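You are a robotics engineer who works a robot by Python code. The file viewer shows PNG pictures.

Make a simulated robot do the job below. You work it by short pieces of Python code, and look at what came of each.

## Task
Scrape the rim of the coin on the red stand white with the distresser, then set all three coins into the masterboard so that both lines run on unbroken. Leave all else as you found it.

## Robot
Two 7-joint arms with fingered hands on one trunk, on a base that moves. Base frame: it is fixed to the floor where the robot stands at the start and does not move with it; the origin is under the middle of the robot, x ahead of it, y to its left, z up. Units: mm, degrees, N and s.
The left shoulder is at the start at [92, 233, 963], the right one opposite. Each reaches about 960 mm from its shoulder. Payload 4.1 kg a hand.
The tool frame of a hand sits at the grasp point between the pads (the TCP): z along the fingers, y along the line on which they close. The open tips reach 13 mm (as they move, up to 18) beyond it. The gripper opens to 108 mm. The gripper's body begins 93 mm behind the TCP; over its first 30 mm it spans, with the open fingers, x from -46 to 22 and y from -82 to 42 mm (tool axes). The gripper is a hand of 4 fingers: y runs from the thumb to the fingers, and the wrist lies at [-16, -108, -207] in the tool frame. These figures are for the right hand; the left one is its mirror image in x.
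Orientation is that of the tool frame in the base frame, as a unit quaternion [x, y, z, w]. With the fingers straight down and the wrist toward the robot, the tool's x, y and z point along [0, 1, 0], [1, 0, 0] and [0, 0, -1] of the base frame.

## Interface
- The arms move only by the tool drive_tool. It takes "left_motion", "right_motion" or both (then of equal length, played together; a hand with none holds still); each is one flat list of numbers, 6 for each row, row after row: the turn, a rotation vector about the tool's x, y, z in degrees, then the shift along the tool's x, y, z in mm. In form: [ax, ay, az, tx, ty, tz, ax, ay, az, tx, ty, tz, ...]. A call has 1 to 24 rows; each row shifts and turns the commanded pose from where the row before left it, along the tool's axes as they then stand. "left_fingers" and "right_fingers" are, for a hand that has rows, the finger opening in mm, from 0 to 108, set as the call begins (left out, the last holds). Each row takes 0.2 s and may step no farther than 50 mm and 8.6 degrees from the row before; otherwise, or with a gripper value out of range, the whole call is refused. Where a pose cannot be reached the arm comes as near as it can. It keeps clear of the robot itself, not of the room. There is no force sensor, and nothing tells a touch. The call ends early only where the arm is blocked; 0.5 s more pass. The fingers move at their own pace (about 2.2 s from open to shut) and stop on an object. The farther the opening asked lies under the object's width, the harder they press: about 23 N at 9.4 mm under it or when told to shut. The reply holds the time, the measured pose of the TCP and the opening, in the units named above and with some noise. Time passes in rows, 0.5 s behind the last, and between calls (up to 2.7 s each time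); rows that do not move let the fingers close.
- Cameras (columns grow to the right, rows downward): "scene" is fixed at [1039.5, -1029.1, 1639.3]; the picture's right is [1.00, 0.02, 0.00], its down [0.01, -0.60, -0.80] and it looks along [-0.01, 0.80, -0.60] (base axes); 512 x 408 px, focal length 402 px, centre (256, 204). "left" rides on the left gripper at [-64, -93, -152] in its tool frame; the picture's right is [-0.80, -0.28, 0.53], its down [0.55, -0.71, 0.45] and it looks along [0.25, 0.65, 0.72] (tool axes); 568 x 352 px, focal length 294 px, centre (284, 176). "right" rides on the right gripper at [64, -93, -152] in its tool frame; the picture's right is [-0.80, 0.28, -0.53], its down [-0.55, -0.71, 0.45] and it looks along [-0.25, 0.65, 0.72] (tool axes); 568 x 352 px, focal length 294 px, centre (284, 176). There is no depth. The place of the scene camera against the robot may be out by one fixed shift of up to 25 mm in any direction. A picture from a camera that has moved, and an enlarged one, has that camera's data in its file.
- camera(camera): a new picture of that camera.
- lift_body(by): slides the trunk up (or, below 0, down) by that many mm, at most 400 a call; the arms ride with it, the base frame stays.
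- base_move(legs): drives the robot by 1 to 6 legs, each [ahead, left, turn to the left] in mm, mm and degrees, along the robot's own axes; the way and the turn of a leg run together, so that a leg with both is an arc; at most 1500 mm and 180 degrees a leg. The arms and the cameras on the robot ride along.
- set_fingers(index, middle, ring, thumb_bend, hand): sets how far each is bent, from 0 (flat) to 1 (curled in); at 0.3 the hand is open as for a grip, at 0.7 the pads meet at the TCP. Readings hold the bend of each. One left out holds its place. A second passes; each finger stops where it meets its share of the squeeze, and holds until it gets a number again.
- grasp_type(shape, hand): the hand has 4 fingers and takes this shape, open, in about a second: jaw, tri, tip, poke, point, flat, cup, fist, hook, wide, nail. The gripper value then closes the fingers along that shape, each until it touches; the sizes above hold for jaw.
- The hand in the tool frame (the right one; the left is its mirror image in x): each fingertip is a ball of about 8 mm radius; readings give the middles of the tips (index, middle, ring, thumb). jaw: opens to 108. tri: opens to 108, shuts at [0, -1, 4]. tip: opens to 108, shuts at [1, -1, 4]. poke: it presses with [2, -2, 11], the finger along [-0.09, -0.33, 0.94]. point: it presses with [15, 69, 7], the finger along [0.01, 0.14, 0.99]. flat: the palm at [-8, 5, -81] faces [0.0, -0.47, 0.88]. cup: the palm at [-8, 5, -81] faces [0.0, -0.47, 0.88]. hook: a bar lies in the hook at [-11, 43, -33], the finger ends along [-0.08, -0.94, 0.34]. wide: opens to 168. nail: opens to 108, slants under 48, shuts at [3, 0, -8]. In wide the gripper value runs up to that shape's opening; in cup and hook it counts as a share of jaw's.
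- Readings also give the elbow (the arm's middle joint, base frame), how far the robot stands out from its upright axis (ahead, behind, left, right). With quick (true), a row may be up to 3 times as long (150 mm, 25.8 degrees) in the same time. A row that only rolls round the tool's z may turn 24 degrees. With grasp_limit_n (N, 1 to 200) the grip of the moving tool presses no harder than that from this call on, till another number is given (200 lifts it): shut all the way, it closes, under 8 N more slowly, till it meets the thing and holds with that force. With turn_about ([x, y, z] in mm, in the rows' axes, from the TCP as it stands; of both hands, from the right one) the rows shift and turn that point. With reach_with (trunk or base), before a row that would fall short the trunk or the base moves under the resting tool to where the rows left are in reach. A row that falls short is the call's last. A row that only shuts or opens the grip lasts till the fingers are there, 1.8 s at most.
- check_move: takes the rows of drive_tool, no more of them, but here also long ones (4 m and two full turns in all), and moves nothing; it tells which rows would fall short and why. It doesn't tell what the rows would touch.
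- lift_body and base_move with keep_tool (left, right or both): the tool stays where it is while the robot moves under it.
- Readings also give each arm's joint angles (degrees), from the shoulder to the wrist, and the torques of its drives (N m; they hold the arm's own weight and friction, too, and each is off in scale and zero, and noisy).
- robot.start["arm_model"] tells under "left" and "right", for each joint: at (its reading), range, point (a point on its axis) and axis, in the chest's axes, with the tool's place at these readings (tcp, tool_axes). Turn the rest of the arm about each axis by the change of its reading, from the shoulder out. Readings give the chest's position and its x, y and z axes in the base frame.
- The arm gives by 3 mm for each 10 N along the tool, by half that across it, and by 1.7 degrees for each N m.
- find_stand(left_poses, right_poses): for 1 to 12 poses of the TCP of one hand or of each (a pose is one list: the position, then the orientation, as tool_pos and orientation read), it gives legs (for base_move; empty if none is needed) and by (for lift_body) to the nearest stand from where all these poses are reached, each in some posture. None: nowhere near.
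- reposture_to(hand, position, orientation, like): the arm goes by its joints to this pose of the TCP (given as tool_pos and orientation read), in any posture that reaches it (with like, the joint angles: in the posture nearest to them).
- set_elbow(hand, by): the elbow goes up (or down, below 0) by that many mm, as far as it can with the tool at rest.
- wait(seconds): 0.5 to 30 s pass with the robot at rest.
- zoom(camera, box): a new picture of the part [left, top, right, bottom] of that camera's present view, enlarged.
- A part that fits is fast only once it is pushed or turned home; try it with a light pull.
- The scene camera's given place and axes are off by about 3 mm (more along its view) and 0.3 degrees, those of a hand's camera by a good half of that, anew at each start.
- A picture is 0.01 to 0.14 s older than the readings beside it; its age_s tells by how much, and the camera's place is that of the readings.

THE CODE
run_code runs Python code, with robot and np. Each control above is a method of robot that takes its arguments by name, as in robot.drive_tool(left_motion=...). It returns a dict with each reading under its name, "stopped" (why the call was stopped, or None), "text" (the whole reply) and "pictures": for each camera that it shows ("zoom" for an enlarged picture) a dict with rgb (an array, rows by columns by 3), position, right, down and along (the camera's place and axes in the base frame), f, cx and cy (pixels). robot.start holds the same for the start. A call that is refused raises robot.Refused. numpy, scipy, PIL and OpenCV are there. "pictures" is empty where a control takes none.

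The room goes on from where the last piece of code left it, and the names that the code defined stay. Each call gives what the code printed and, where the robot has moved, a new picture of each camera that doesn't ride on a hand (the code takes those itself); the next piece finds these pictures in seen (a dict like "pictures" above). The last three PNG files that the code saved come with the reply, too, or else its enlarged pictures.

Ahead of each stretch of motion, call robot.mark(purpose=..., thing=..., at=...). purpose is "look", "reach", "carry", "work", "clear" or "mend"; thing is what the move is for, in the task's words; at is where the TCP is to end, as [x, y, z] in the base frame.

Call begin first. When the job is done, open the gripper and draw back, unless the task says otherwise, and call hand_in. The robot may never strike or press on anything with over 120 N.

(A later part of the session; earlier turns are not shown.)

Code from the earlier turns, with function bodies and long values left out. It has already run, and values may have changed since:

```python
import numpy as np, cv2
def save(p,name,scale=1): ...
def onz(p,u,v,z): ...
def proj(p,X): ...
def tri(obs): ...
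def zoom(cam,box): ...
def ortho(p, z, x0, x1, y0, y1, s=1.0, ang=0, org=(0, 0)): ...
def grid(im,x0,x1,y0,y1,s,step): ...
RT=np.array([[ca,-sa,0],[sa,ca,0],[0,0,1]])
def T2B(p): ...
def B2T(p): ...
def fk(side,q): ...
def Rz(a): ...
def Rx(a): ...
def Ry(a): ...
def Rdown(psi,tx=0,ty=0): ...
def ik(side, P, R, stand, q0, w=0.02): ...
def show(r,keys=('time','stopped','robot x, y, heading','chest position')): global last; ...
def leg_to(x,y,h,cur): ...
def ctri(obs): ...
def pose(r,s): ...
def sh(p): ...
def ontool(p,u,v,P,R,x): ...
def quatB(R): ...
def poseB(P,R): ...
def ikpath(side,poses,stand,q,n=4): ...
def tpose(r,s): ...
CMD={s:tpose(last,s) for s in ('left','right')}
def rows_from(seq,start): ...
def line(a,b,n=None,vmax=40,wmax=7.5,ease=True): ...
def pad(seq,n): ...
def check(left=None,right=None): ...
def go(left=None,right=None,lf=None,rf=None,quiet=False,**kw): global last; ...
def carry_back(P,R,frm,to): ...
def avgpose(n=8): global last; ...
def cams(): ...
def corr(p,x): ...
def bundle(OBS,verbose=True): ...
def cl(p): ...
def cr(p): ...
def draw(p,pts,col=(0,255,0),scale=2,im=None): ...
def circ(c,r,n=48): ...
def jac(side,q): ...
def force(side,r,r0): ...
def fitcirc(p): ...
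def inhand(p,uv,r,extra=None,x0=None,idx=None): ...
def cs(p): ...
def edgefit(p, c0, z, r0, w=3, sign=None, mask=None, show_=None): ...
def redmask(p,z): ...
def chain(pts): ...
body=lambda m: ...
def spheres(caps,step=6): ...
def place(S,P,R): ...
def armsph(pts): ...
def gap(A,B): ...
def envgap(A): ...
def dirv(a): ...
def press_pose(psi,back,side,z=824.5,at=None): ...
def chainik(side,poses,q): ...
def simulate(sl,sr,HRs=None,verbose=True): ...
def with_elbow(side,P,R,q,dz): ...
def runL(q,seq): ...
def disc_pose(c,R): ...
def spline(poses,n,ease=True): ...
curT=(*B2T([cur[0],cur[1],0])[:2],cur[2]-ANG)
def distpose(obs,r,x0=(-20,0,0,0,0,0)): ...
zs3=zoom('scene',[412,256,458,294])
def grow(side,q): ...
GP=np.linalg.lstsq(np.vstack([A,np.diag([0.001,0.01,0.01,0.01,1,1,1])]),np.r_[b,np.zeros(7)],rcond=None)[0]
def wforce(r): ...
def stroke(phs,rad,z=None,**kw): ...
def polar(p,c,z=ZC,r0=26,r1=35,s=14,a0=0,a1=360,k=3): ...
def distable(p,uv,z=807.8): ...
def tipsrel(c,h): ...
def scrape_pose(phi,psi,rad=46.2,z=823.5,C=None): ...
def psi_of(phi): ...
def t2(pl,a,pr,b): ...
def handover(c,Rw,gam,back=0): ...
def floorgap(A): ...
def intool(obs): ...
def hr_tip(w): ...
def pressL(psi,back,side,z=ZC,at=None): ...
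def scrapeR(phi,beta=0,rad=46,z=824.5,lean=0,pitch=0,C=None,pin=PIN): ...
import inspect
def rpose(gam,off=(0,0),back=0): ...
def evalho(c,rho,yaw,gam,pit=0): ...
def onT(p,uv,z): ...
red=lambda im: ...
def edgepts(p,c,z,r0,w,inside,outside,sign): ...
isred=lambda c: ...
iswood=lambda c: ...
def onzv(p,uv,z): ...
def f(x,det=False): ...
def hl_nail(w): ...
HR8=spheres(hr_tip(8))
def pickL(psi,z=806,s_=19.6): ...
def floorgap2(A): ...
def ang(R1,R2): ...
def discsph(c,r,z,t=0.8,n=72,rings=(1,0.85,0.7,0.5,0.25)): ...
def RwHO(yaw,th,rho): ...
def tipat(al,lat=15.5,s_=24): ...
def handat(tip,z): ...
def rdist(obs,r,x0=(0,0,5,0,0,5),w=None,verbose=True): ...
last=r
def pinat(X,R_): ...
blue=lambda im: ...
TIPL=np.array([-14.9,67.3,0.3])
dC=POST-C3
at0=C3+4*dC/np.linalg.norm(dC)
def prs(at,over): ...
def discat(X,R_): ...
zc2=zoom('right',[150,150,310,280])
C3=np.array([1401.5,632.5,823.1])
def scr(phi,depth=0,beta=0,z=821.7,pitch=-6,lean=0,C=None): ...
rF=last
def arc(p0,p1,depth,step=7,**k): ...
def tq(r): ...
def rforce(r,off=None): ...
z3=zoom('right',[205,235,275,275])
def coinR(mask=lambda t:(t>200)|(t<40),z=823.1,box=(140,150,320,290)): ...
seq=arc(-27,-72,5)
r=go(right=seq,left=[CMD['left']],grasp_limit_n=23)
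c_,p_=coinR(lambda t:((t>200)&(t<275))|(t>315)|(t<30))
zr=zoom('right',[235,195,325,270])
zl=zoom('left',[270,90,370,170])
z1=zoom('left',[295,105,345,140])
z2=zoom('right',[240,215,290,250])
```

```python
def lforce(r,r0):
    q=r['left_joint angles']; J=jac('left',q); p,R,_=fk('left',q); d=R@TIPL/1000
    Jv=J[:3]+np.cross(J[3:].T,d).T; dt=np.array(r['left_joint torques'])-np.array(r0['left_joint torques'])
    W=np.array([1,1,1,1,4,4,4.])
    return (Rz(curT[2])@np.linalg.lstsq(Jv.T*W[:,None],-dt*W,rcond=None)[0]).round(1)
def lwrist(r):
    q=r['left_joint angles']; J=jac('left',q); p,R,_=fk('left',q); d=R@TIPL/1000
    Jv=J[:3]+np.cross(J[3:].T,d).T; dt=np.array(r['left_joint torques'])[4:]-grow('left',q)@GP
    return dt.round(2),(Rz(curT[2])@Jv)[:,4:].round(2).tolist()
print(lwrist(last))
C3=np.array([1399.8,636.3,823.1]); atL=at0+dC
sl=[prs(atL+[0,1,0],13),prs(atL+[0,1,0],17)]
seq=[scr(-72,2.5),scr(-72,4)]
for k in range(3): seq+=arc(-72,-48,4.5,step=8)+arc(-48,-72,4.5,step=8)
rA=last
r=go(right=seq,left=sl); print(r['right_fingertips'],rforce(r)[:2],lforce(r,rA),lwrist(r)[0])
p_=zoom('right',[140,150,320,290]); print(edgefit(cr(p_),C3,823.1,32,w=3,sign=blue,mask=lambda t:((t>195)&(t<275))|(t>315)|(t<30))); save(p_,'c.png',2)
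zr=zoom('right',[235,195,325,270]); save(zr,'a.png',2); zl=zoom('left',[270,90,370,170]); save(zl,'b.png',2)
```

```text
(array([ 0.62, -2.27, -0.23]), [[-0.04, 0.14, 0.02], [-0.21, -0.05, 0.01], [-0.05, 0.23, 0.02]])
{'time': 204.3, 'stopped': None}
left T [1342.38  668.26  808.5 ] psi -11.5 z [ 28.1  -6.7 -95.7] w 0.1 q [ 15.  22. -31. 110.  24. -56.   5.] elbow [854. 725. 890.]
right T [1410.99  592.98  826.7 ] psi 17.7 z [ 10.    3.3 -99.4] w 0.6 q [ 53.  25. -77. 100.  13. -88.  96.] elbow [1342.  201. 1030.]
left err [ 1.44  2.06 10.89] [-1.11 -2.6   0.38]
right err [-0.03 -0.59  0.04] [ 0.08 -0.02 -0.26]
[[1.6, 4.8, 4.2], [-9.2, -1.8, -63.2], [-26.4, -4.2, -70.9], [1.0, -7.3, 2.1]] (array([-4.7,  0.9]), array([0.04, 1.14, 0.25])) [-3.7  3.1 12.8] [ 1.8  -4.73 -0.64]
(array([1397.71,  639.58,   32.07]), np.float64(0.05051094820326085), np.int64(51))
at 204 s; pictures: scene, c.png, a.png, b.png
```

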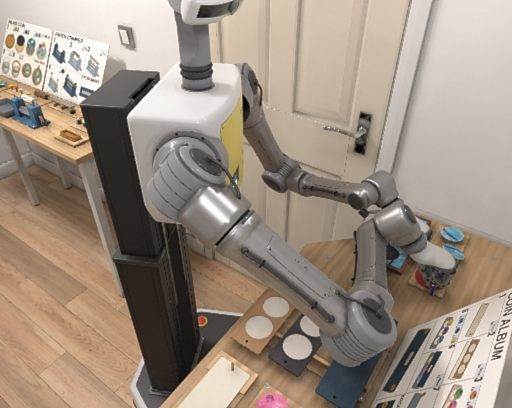

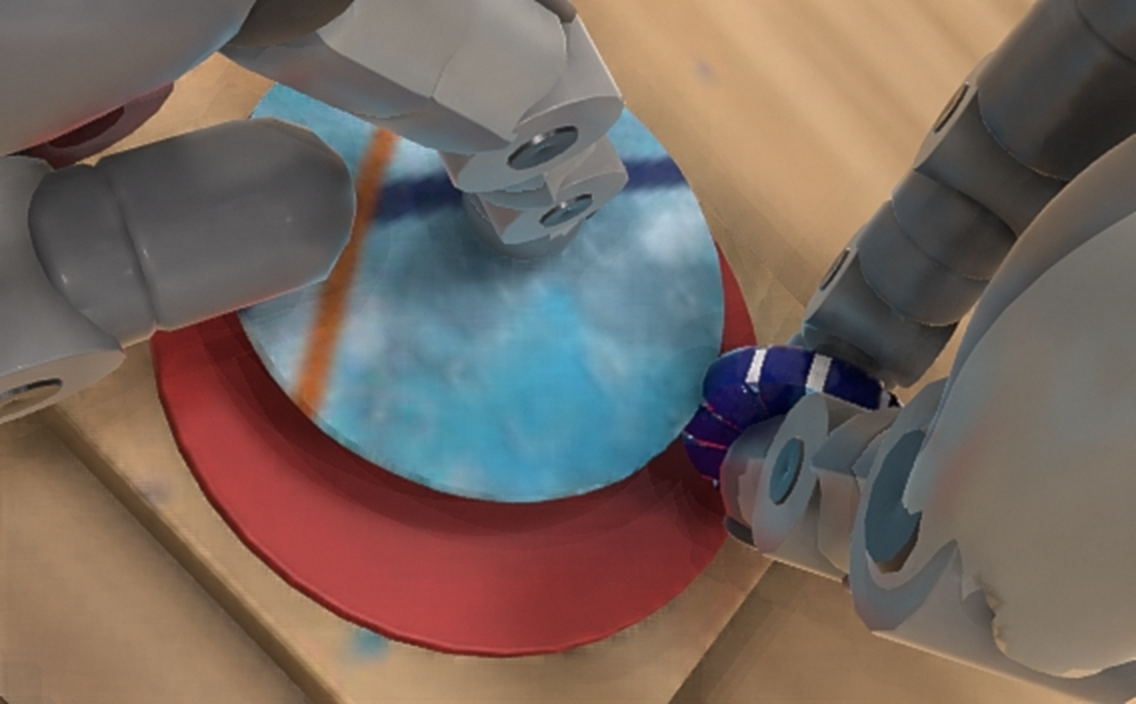

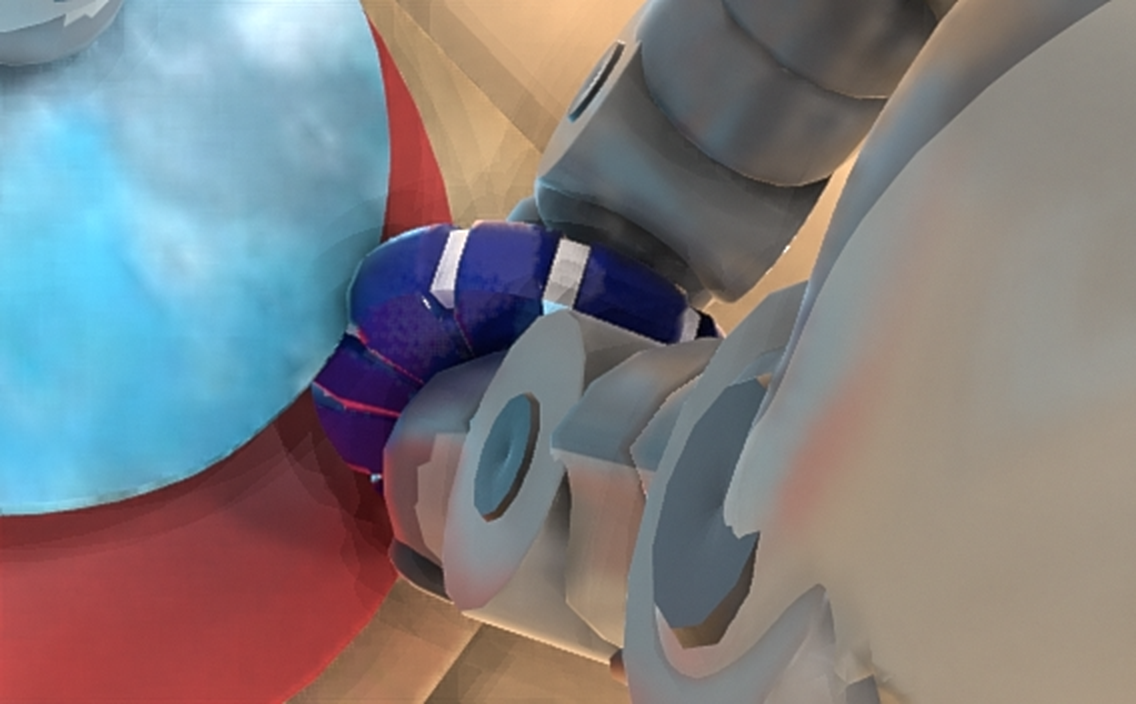

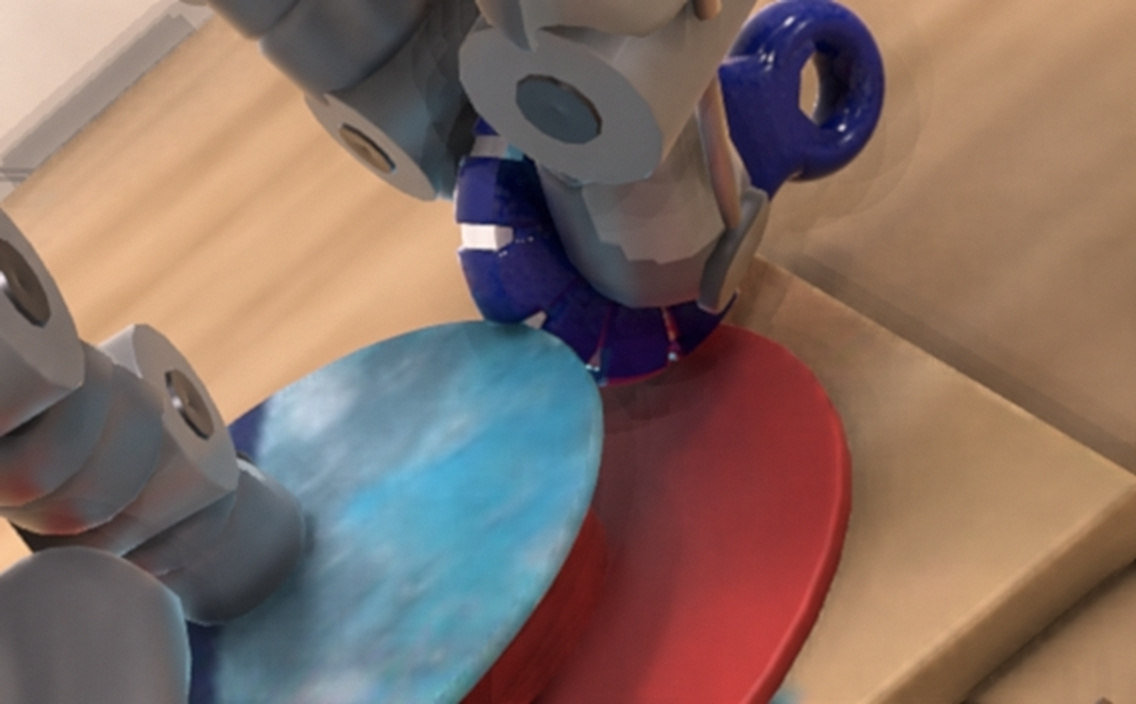

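```python
def orang(p,a_,b_):
    A_=onT(cr(p),a_,823.1);B_=onT(cr(p),b_,823.1); return np.degrees(np.arctan2(*(A_-B_)[1::-1])).round(1)
print(orang(zc2,(320,90),(265,470)),orang(p_,(382,135),(305,410)))
C3=np.array([1398.8,638,823.1])
seq=arc(-72,-16,3.5)
o=simulate([CMD['left']],seq[-2:],HR8)
r=go(right=seq,left=[CMD['left']]); print(r['right_fingertips'],rforce(r)[:2],lwrist(r)[0])
p_=zoom('right',[140,170,320,310]); print(edgefit(cr(p_),C3,823.1,32,w=3,sign=blue,mask=lambda t:((t>195)&(t<330))|(t<50)&(t>10))); save(p_,'c.png',2)
zr=zoom('right',[200,225,280,280]); save(zr,'a.png',2); zs=zoom('scene',[415,262,450,295]); save(zs,'b.png',2)
```

```text
49.2 32.0
hands, Lwall, Lposter, Rwall, Rposter, eL, eR, Lelbow v,z, Relbow z, q6L, q6R
[[  26  133  193  127   55    0    0  726  889 1110  -58  -39]
 [  26  133  193  124   42    0    0  726  889 1129  -58  -31]]
{'time': 206.4, 'stopped': None}
left T [1342.52  668.24  808.6 ] psi -11.5 z [ 28.1  -6.7 -95.7] w 0.1 q [ 15.  22. -31. 110.  25. -56.   5.] elbow [853. 722. 889.]
right T [1441.38  623.09  827.6 ] psi 74.3 z [  3.3   9.7 -99.5] w 0.3 q [ 66.  37. -90.  93.  37. -32.  50.] elbow [1390.  170. 1129.]
left err [ 1.58  2.03 10.99] [-1.11 -2.6   0.38]
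right err [-0.08 -0.04  0.94] [-0.24 -0.24  0.23]
[[1.9, 2.3, 2.7], [-9.2, -1.8, -63.2], [-26.4, -4.2, -70.9], [1.8, -8.8, 3.1]] (array([-2.7,  0.3]), array([0.21, 0.41, 0.25])) [ 1.76 -4.87 -0.68]
(array([1397.55,  639.17,   31.81]), np.float64(0.068295312630692), np.int64(57))
at 206 s; pictures: scene, c.png, a.png, b.png
```

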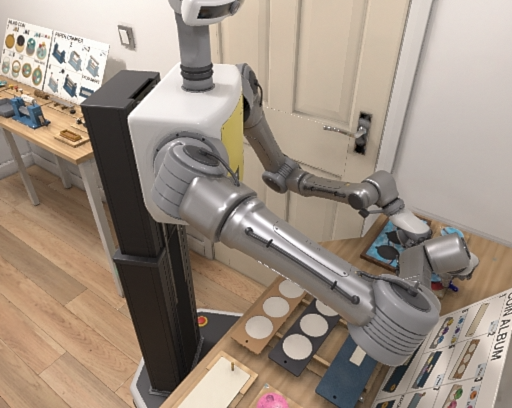

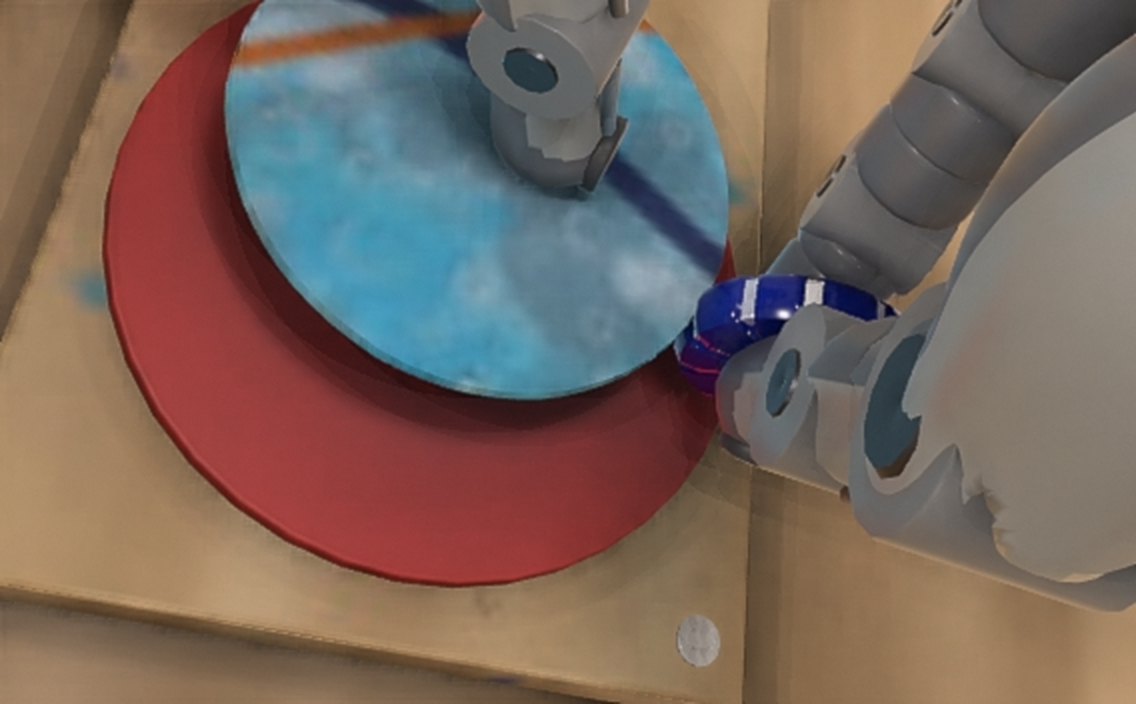

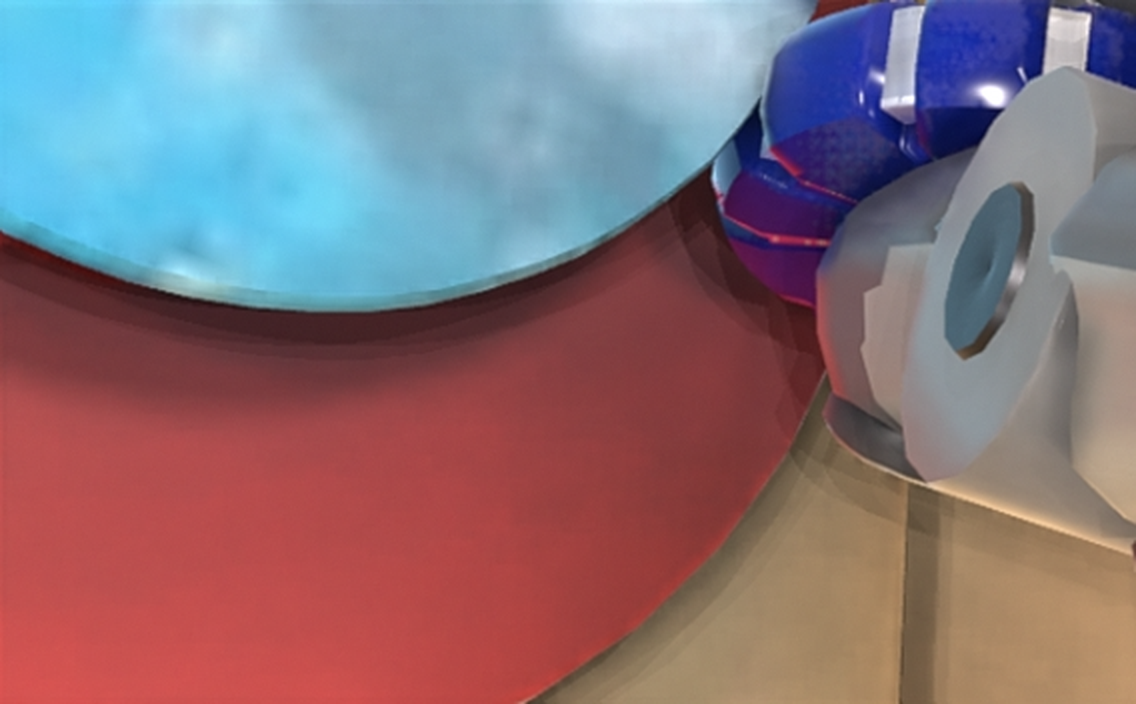

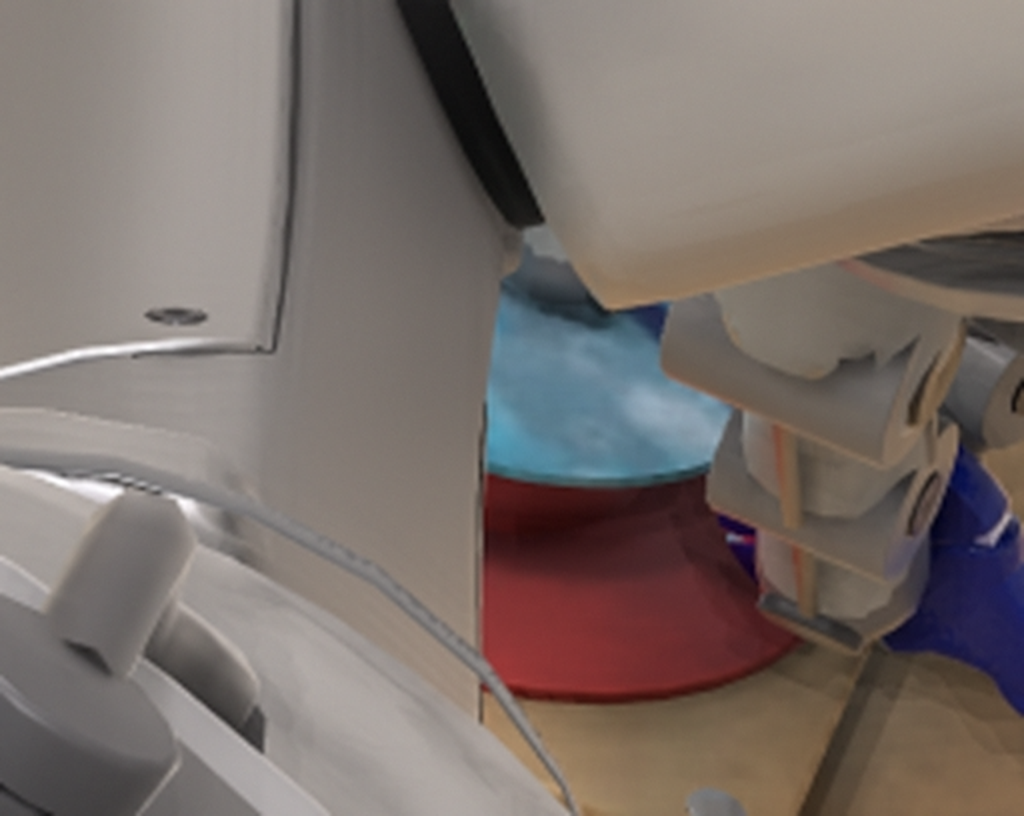

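```python
za=zoom('scene',[0,10,60,100]); save(za,'a.png',2)
zb=zoom('scene',[370,280,512,408]); save(zb,'b.png',2)
Lz=robot.camera(camera='left')['pictures']['left']; save(Lz,'c.png',2)
```

```text
at 206 s; pictures: a.png, b.png, c.png
```

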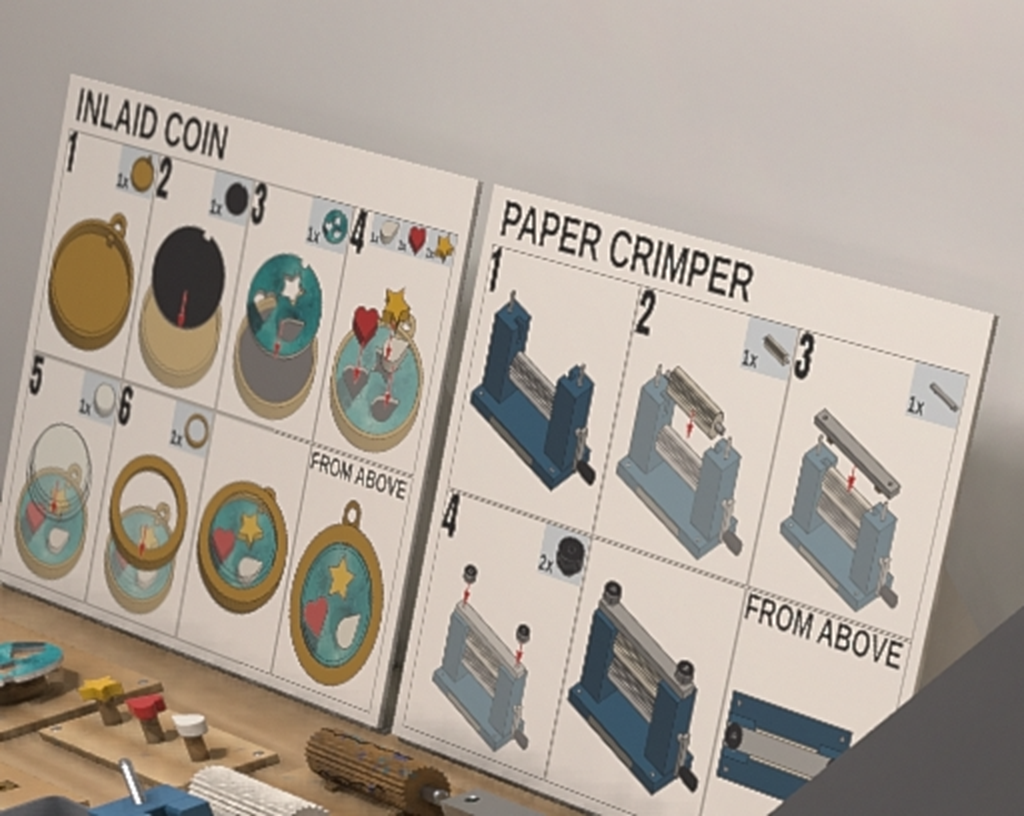

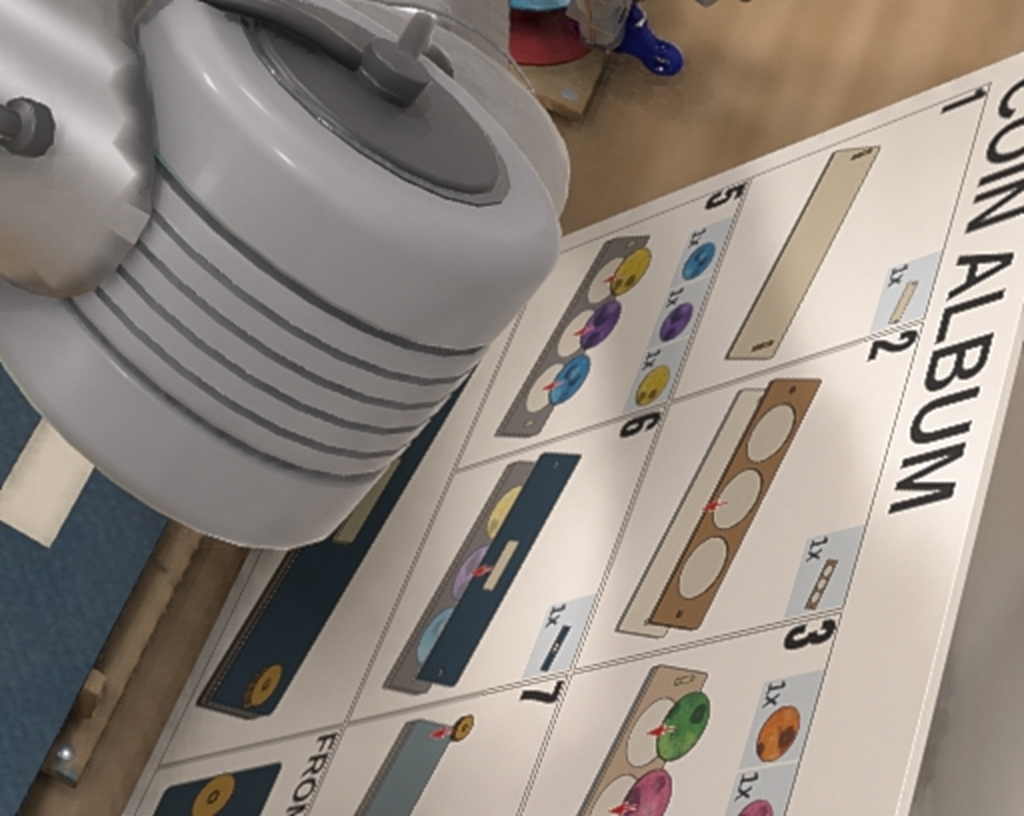

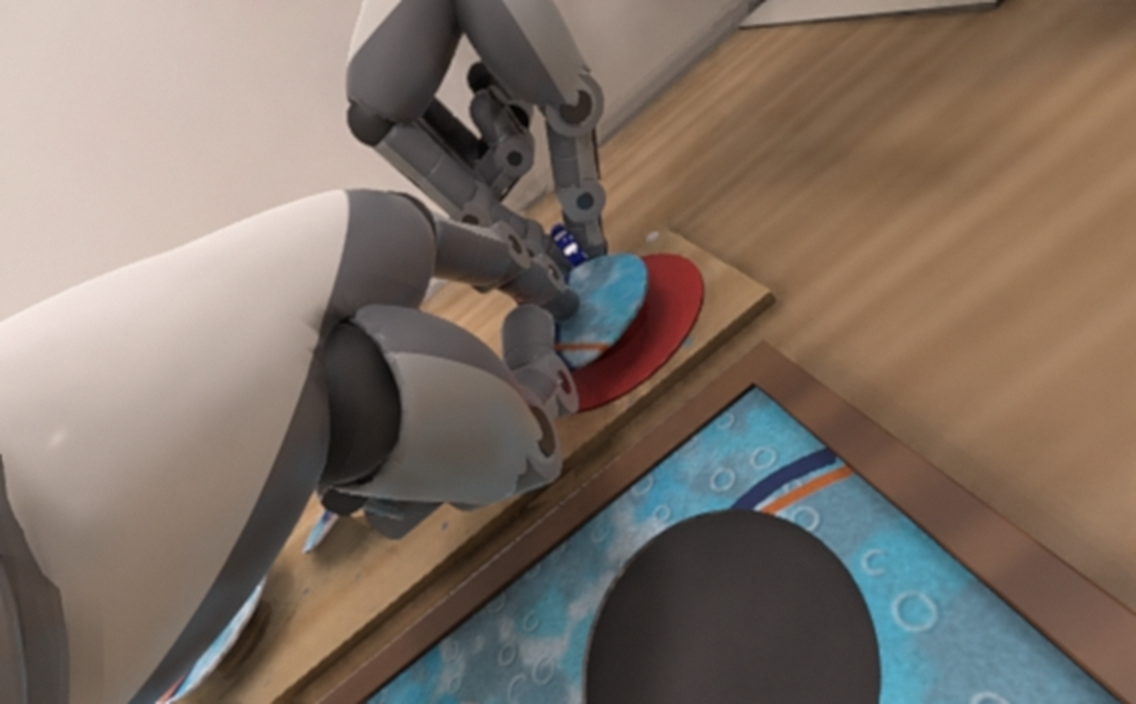

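```python
za=zoom('scene',[436,222,470,262]); save(za,'a.png',2)
Rz_=robot.camera(camera='right')['pictures']['right']; save(Rz_,'b.png',2)
zb=zoom('left',[70,280,150,352]); save(zb,'c.png',2)
```

```text
at 206 s; pictures: a.png, b.png, c.png
```

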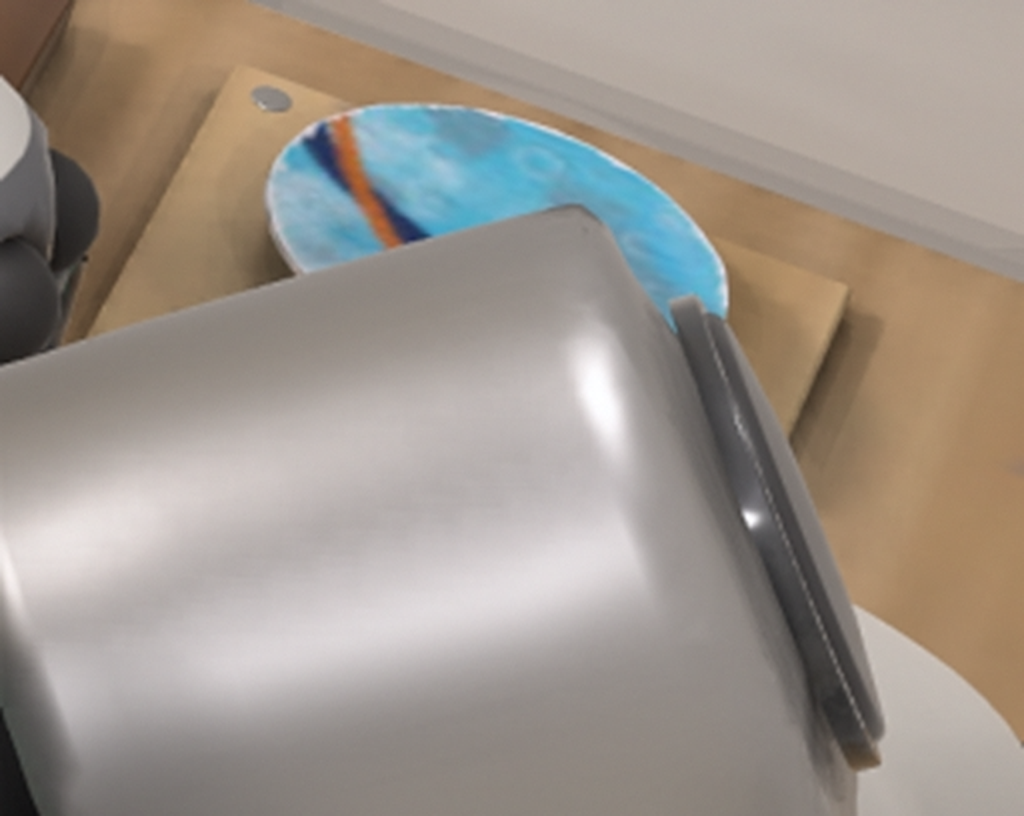

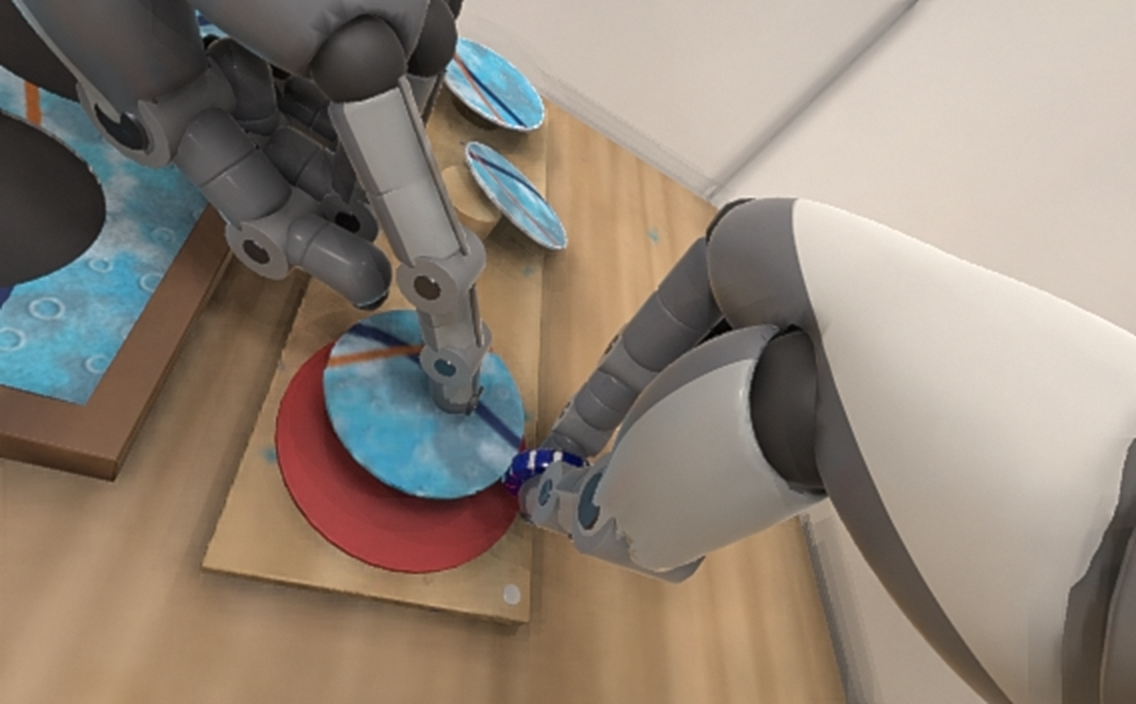

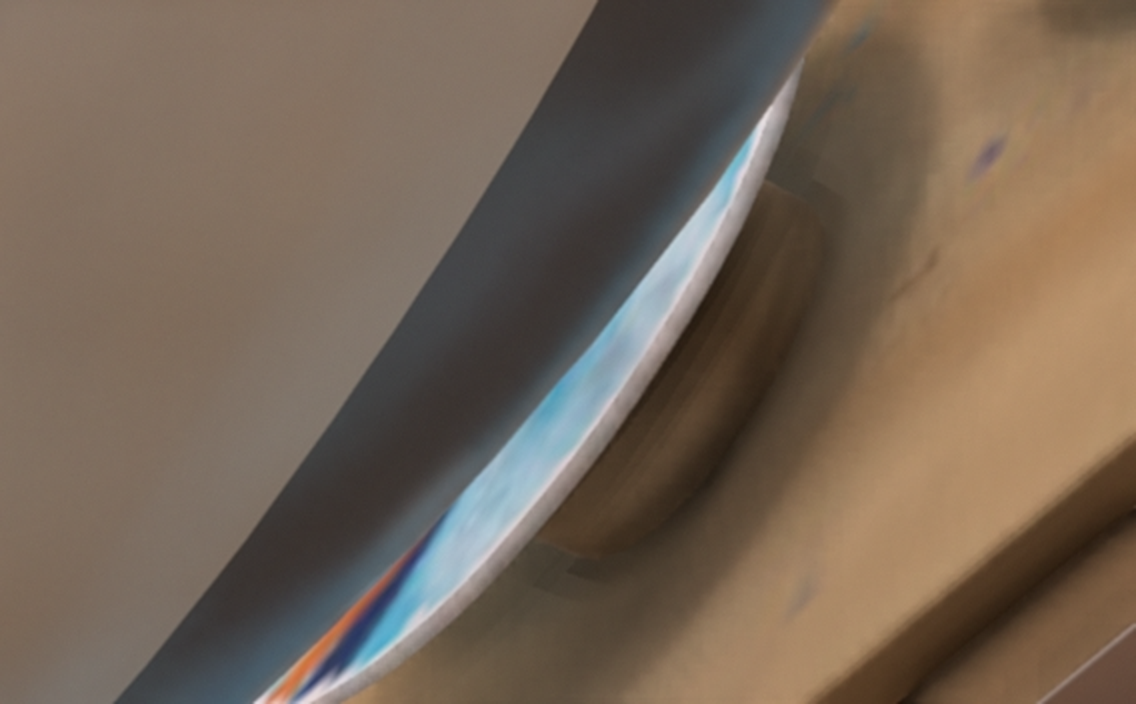

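```python
def unwrap(p,c,z,a0,a1,r0=27,r1=35.5,sc=20):
    th=np.radians(np.arange(a0,a1,0.1)); rs=np.arange(r0,r1,1/sc)
    X=np.stack([c[0]+np.outer(rs,np.cos(th)),c[1]+np.outer(rs,np.sin(th)),np.full((len(rs),len(th)),z)],-1)
    uv=proj(p,X.reshape(-1,3)@RT.T).reshape(len(rs),len(th),2).astype(np.float32)
    return cv2.remap(p['rgb'],uv[...,0]-0.5,uv[...,1]-0.5,cv2.INTER_CUBIC)
zn=zoom('right',[190,215,280,275])
cn=edgefit(cr(zn),(1397.5,639.2),823.1,32,w=2,sign=blue,mask=lambda t:(t>235)&(t<330))[0]
c3_=edgefit(cr(z3),(1400.7,635.2),823.1,32,w=2,sign=blue,mask=lambda t:(t>235)&(t<320))[0]; print(cn,c3_)
u1=unwrap(cr(z3),(1400.7,635.2),823.1,-125+17,-15+17); u2=unwrap(cr(zn),(1397.55,639.17),823.1,-125,-15)
u0=unwrap(cs(zs3),(1403.2,628.9),823.1,-125-5,-15-5)
save(np.vstack([u1,u2]),'a.png',1); save(zn,'b.png',2)
```

```text
[1397.4   638.4    31.13] [1400.86  634.39   31.23]
at 206 s; pictures: a.png, b.png
```

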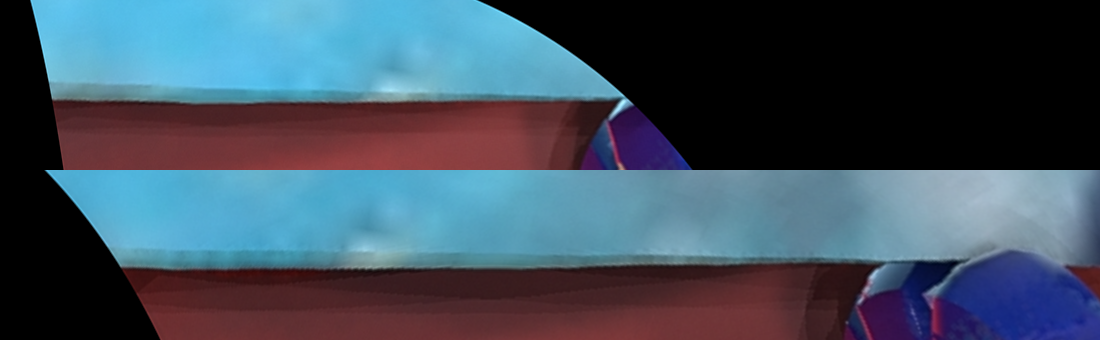

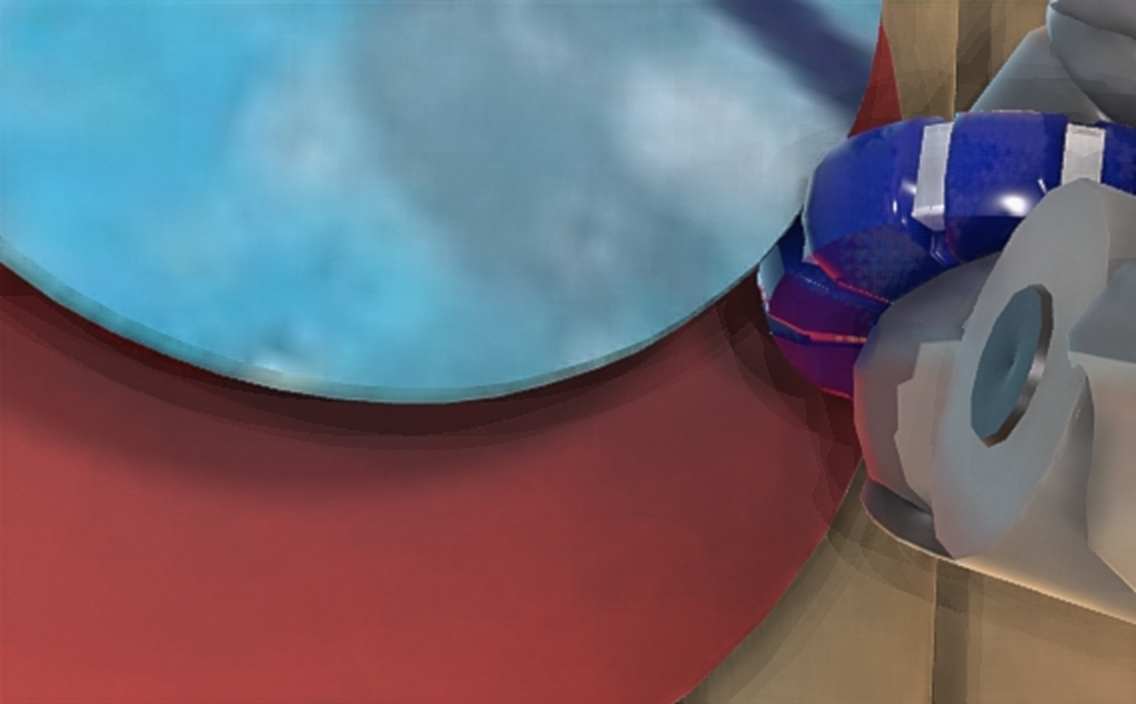

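```python
C3=np.array([1398.2,638.6,823.1])
robot.mark(purpose='work',thing='rim of the coin on the red stand',at=list(T2B(scr(-16,7)[0])))
r=go(right=[scr(-16,5),scr(-18,7)],left=[CMD['left']],quiet=True); print(rforce(r)[:2])
seq=[]
for k in range(2): seq+=[scr(-33,7),scr(-48,7),scr(-48,7),scr(-33,7),scr(-18,7),scr(-18,7)]
if rforce(r)[0][0]>-14:
    r=go(right=seq,left=[CMD['left']],quick=True); print(r['right_fingertips'],rforce(r)[:2],lwrist(r)[0])
p_=zoom('right',[140,170,320,310]); print(edgefit(cr(p_),C3,823.1,32,w=4,sign=blue,mask=lambda t:((t>195)&(t<330))|(t<50)&(t>10))); save(p_,'c.png',2)
zr=zoom('right',[200,205,300,275]); save(zr,'a.png',2); zl=zoom('left',[255,95,335,160]); save(zl,'b.png',2)
```

```text
left err [ 1.89  1.76 11.29] [-1.09 -2.75  0.49]
right err [ 4.65 -0.44 -0.06] [-0.04 -0.45 -0.09]
(array([-7.2,  1.6]), array([0.64, 1.15, 0.39]))
{'time': 210.2, 'stopped': None}
left T [1340.77  666.55  808.2 ] psi -11.9 z [ 28.3  -6.8 -95.7] w 0.1 q [ 15.  22. -31. 110.  25. -55.   4.] elbow [854. 724. 888.]
right T [1437.46  625.62  827.  ] psi 72.4 z [  3.8   9.8 -99.4] w 0.4 q [ 64.  37. -87.  94.  35. -35.  51.] elbow [1385.  166. 1116.]
left err [-0.17  0.34 10.59] [-1.03 -2.75 -0.01]
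right err [0.48 2.28 0.34] [-0.07 -0.36  0.33]
[[1.6, 4.9, 4.0], [-9.2, -1.8, -63.2], [-26.4, -4.2, -70.9], [0.6, -6.7, 1.5]] (array([-3.9,  1.2]), array([0.4 , 0.55, 0.28])) [ 1.25 -3.99 -0.48]
(array([1392.86,  639.04,   31.84]), np.float64(0.0930877795525582), np.int64(57))
at 210 s; pictures: scene, c.png, a.png, b.png
```

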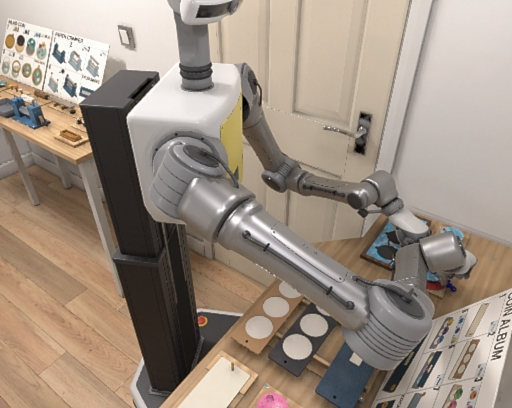

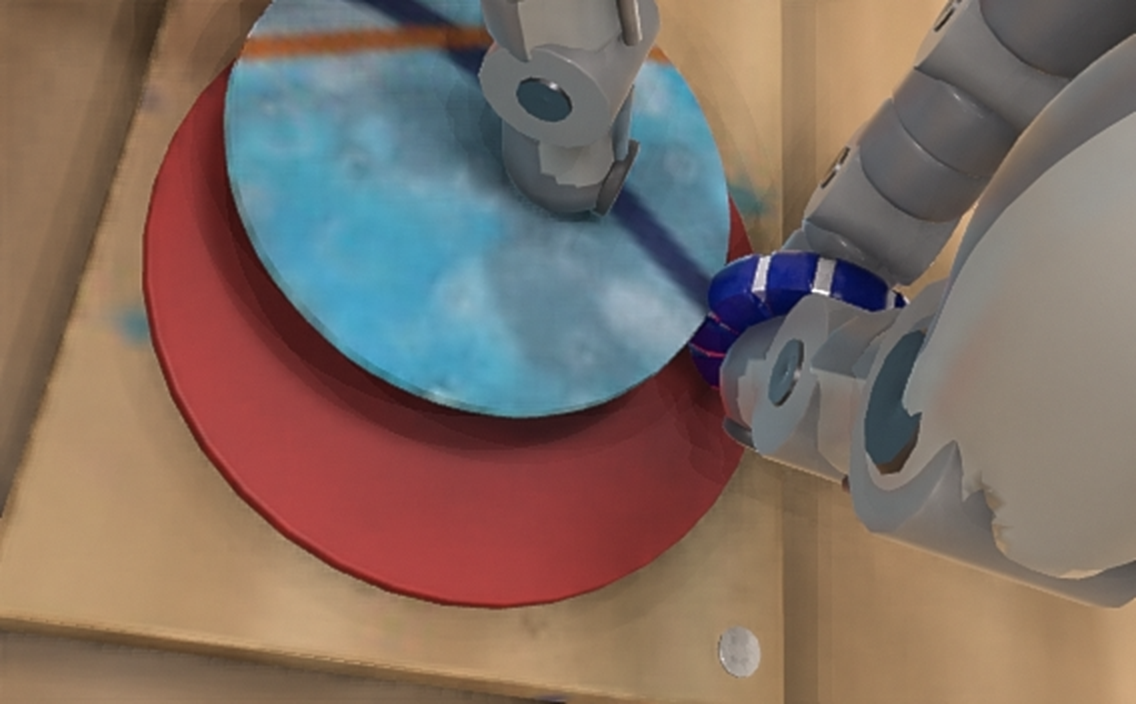

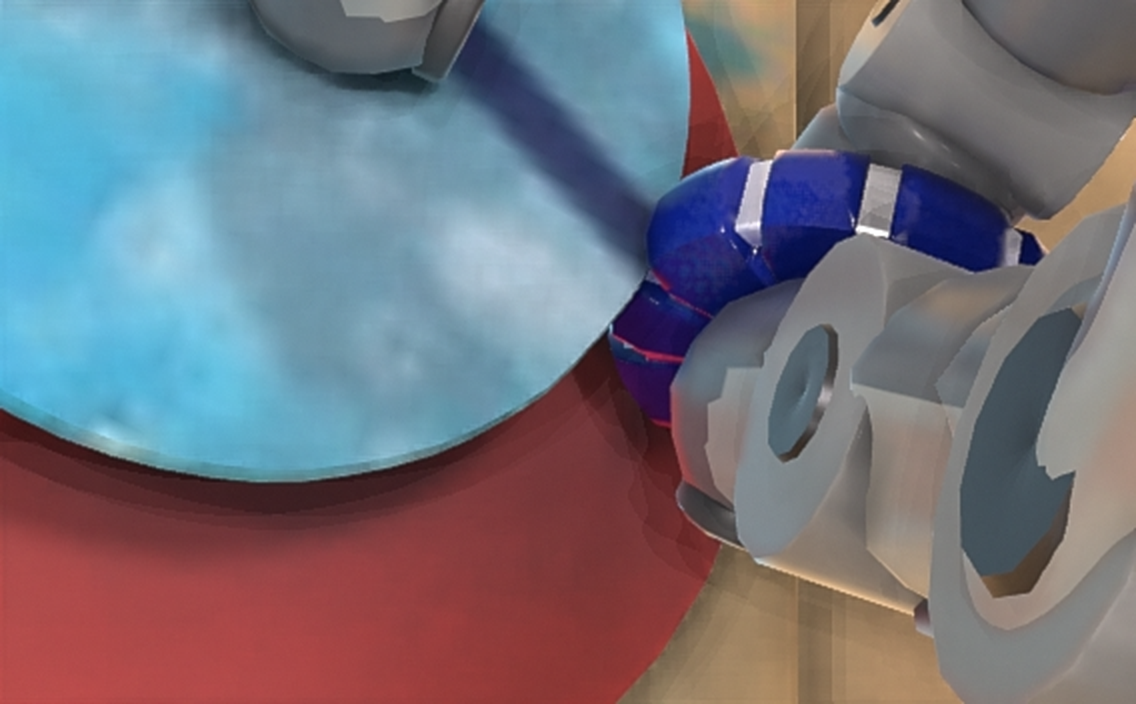

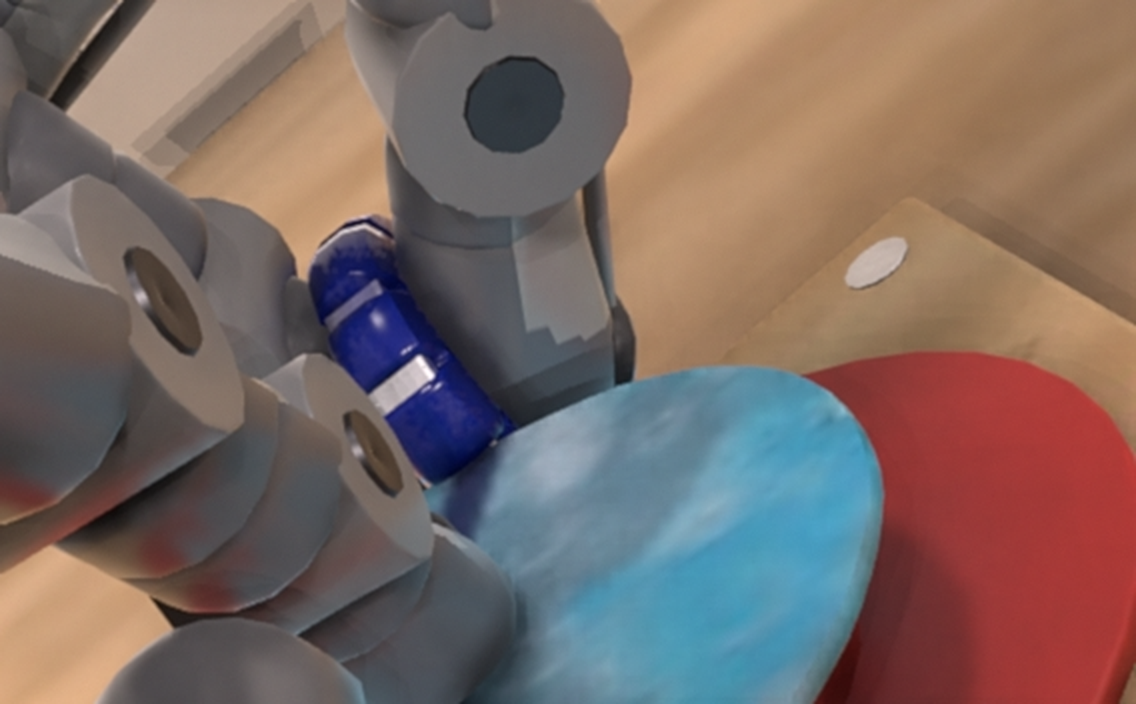

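```python
z1=zoom('left',[270,110,320,145]); save(z1,'a.png',2); z2=zoom('right',[245,212,295,250]); save(z2,'b.png',2)
zs=zoom('scene',[428,270,456,296]); save(zs,'c.png',2)
```

```text
at 210 s; pictures: a.png, b.png, c.png
```

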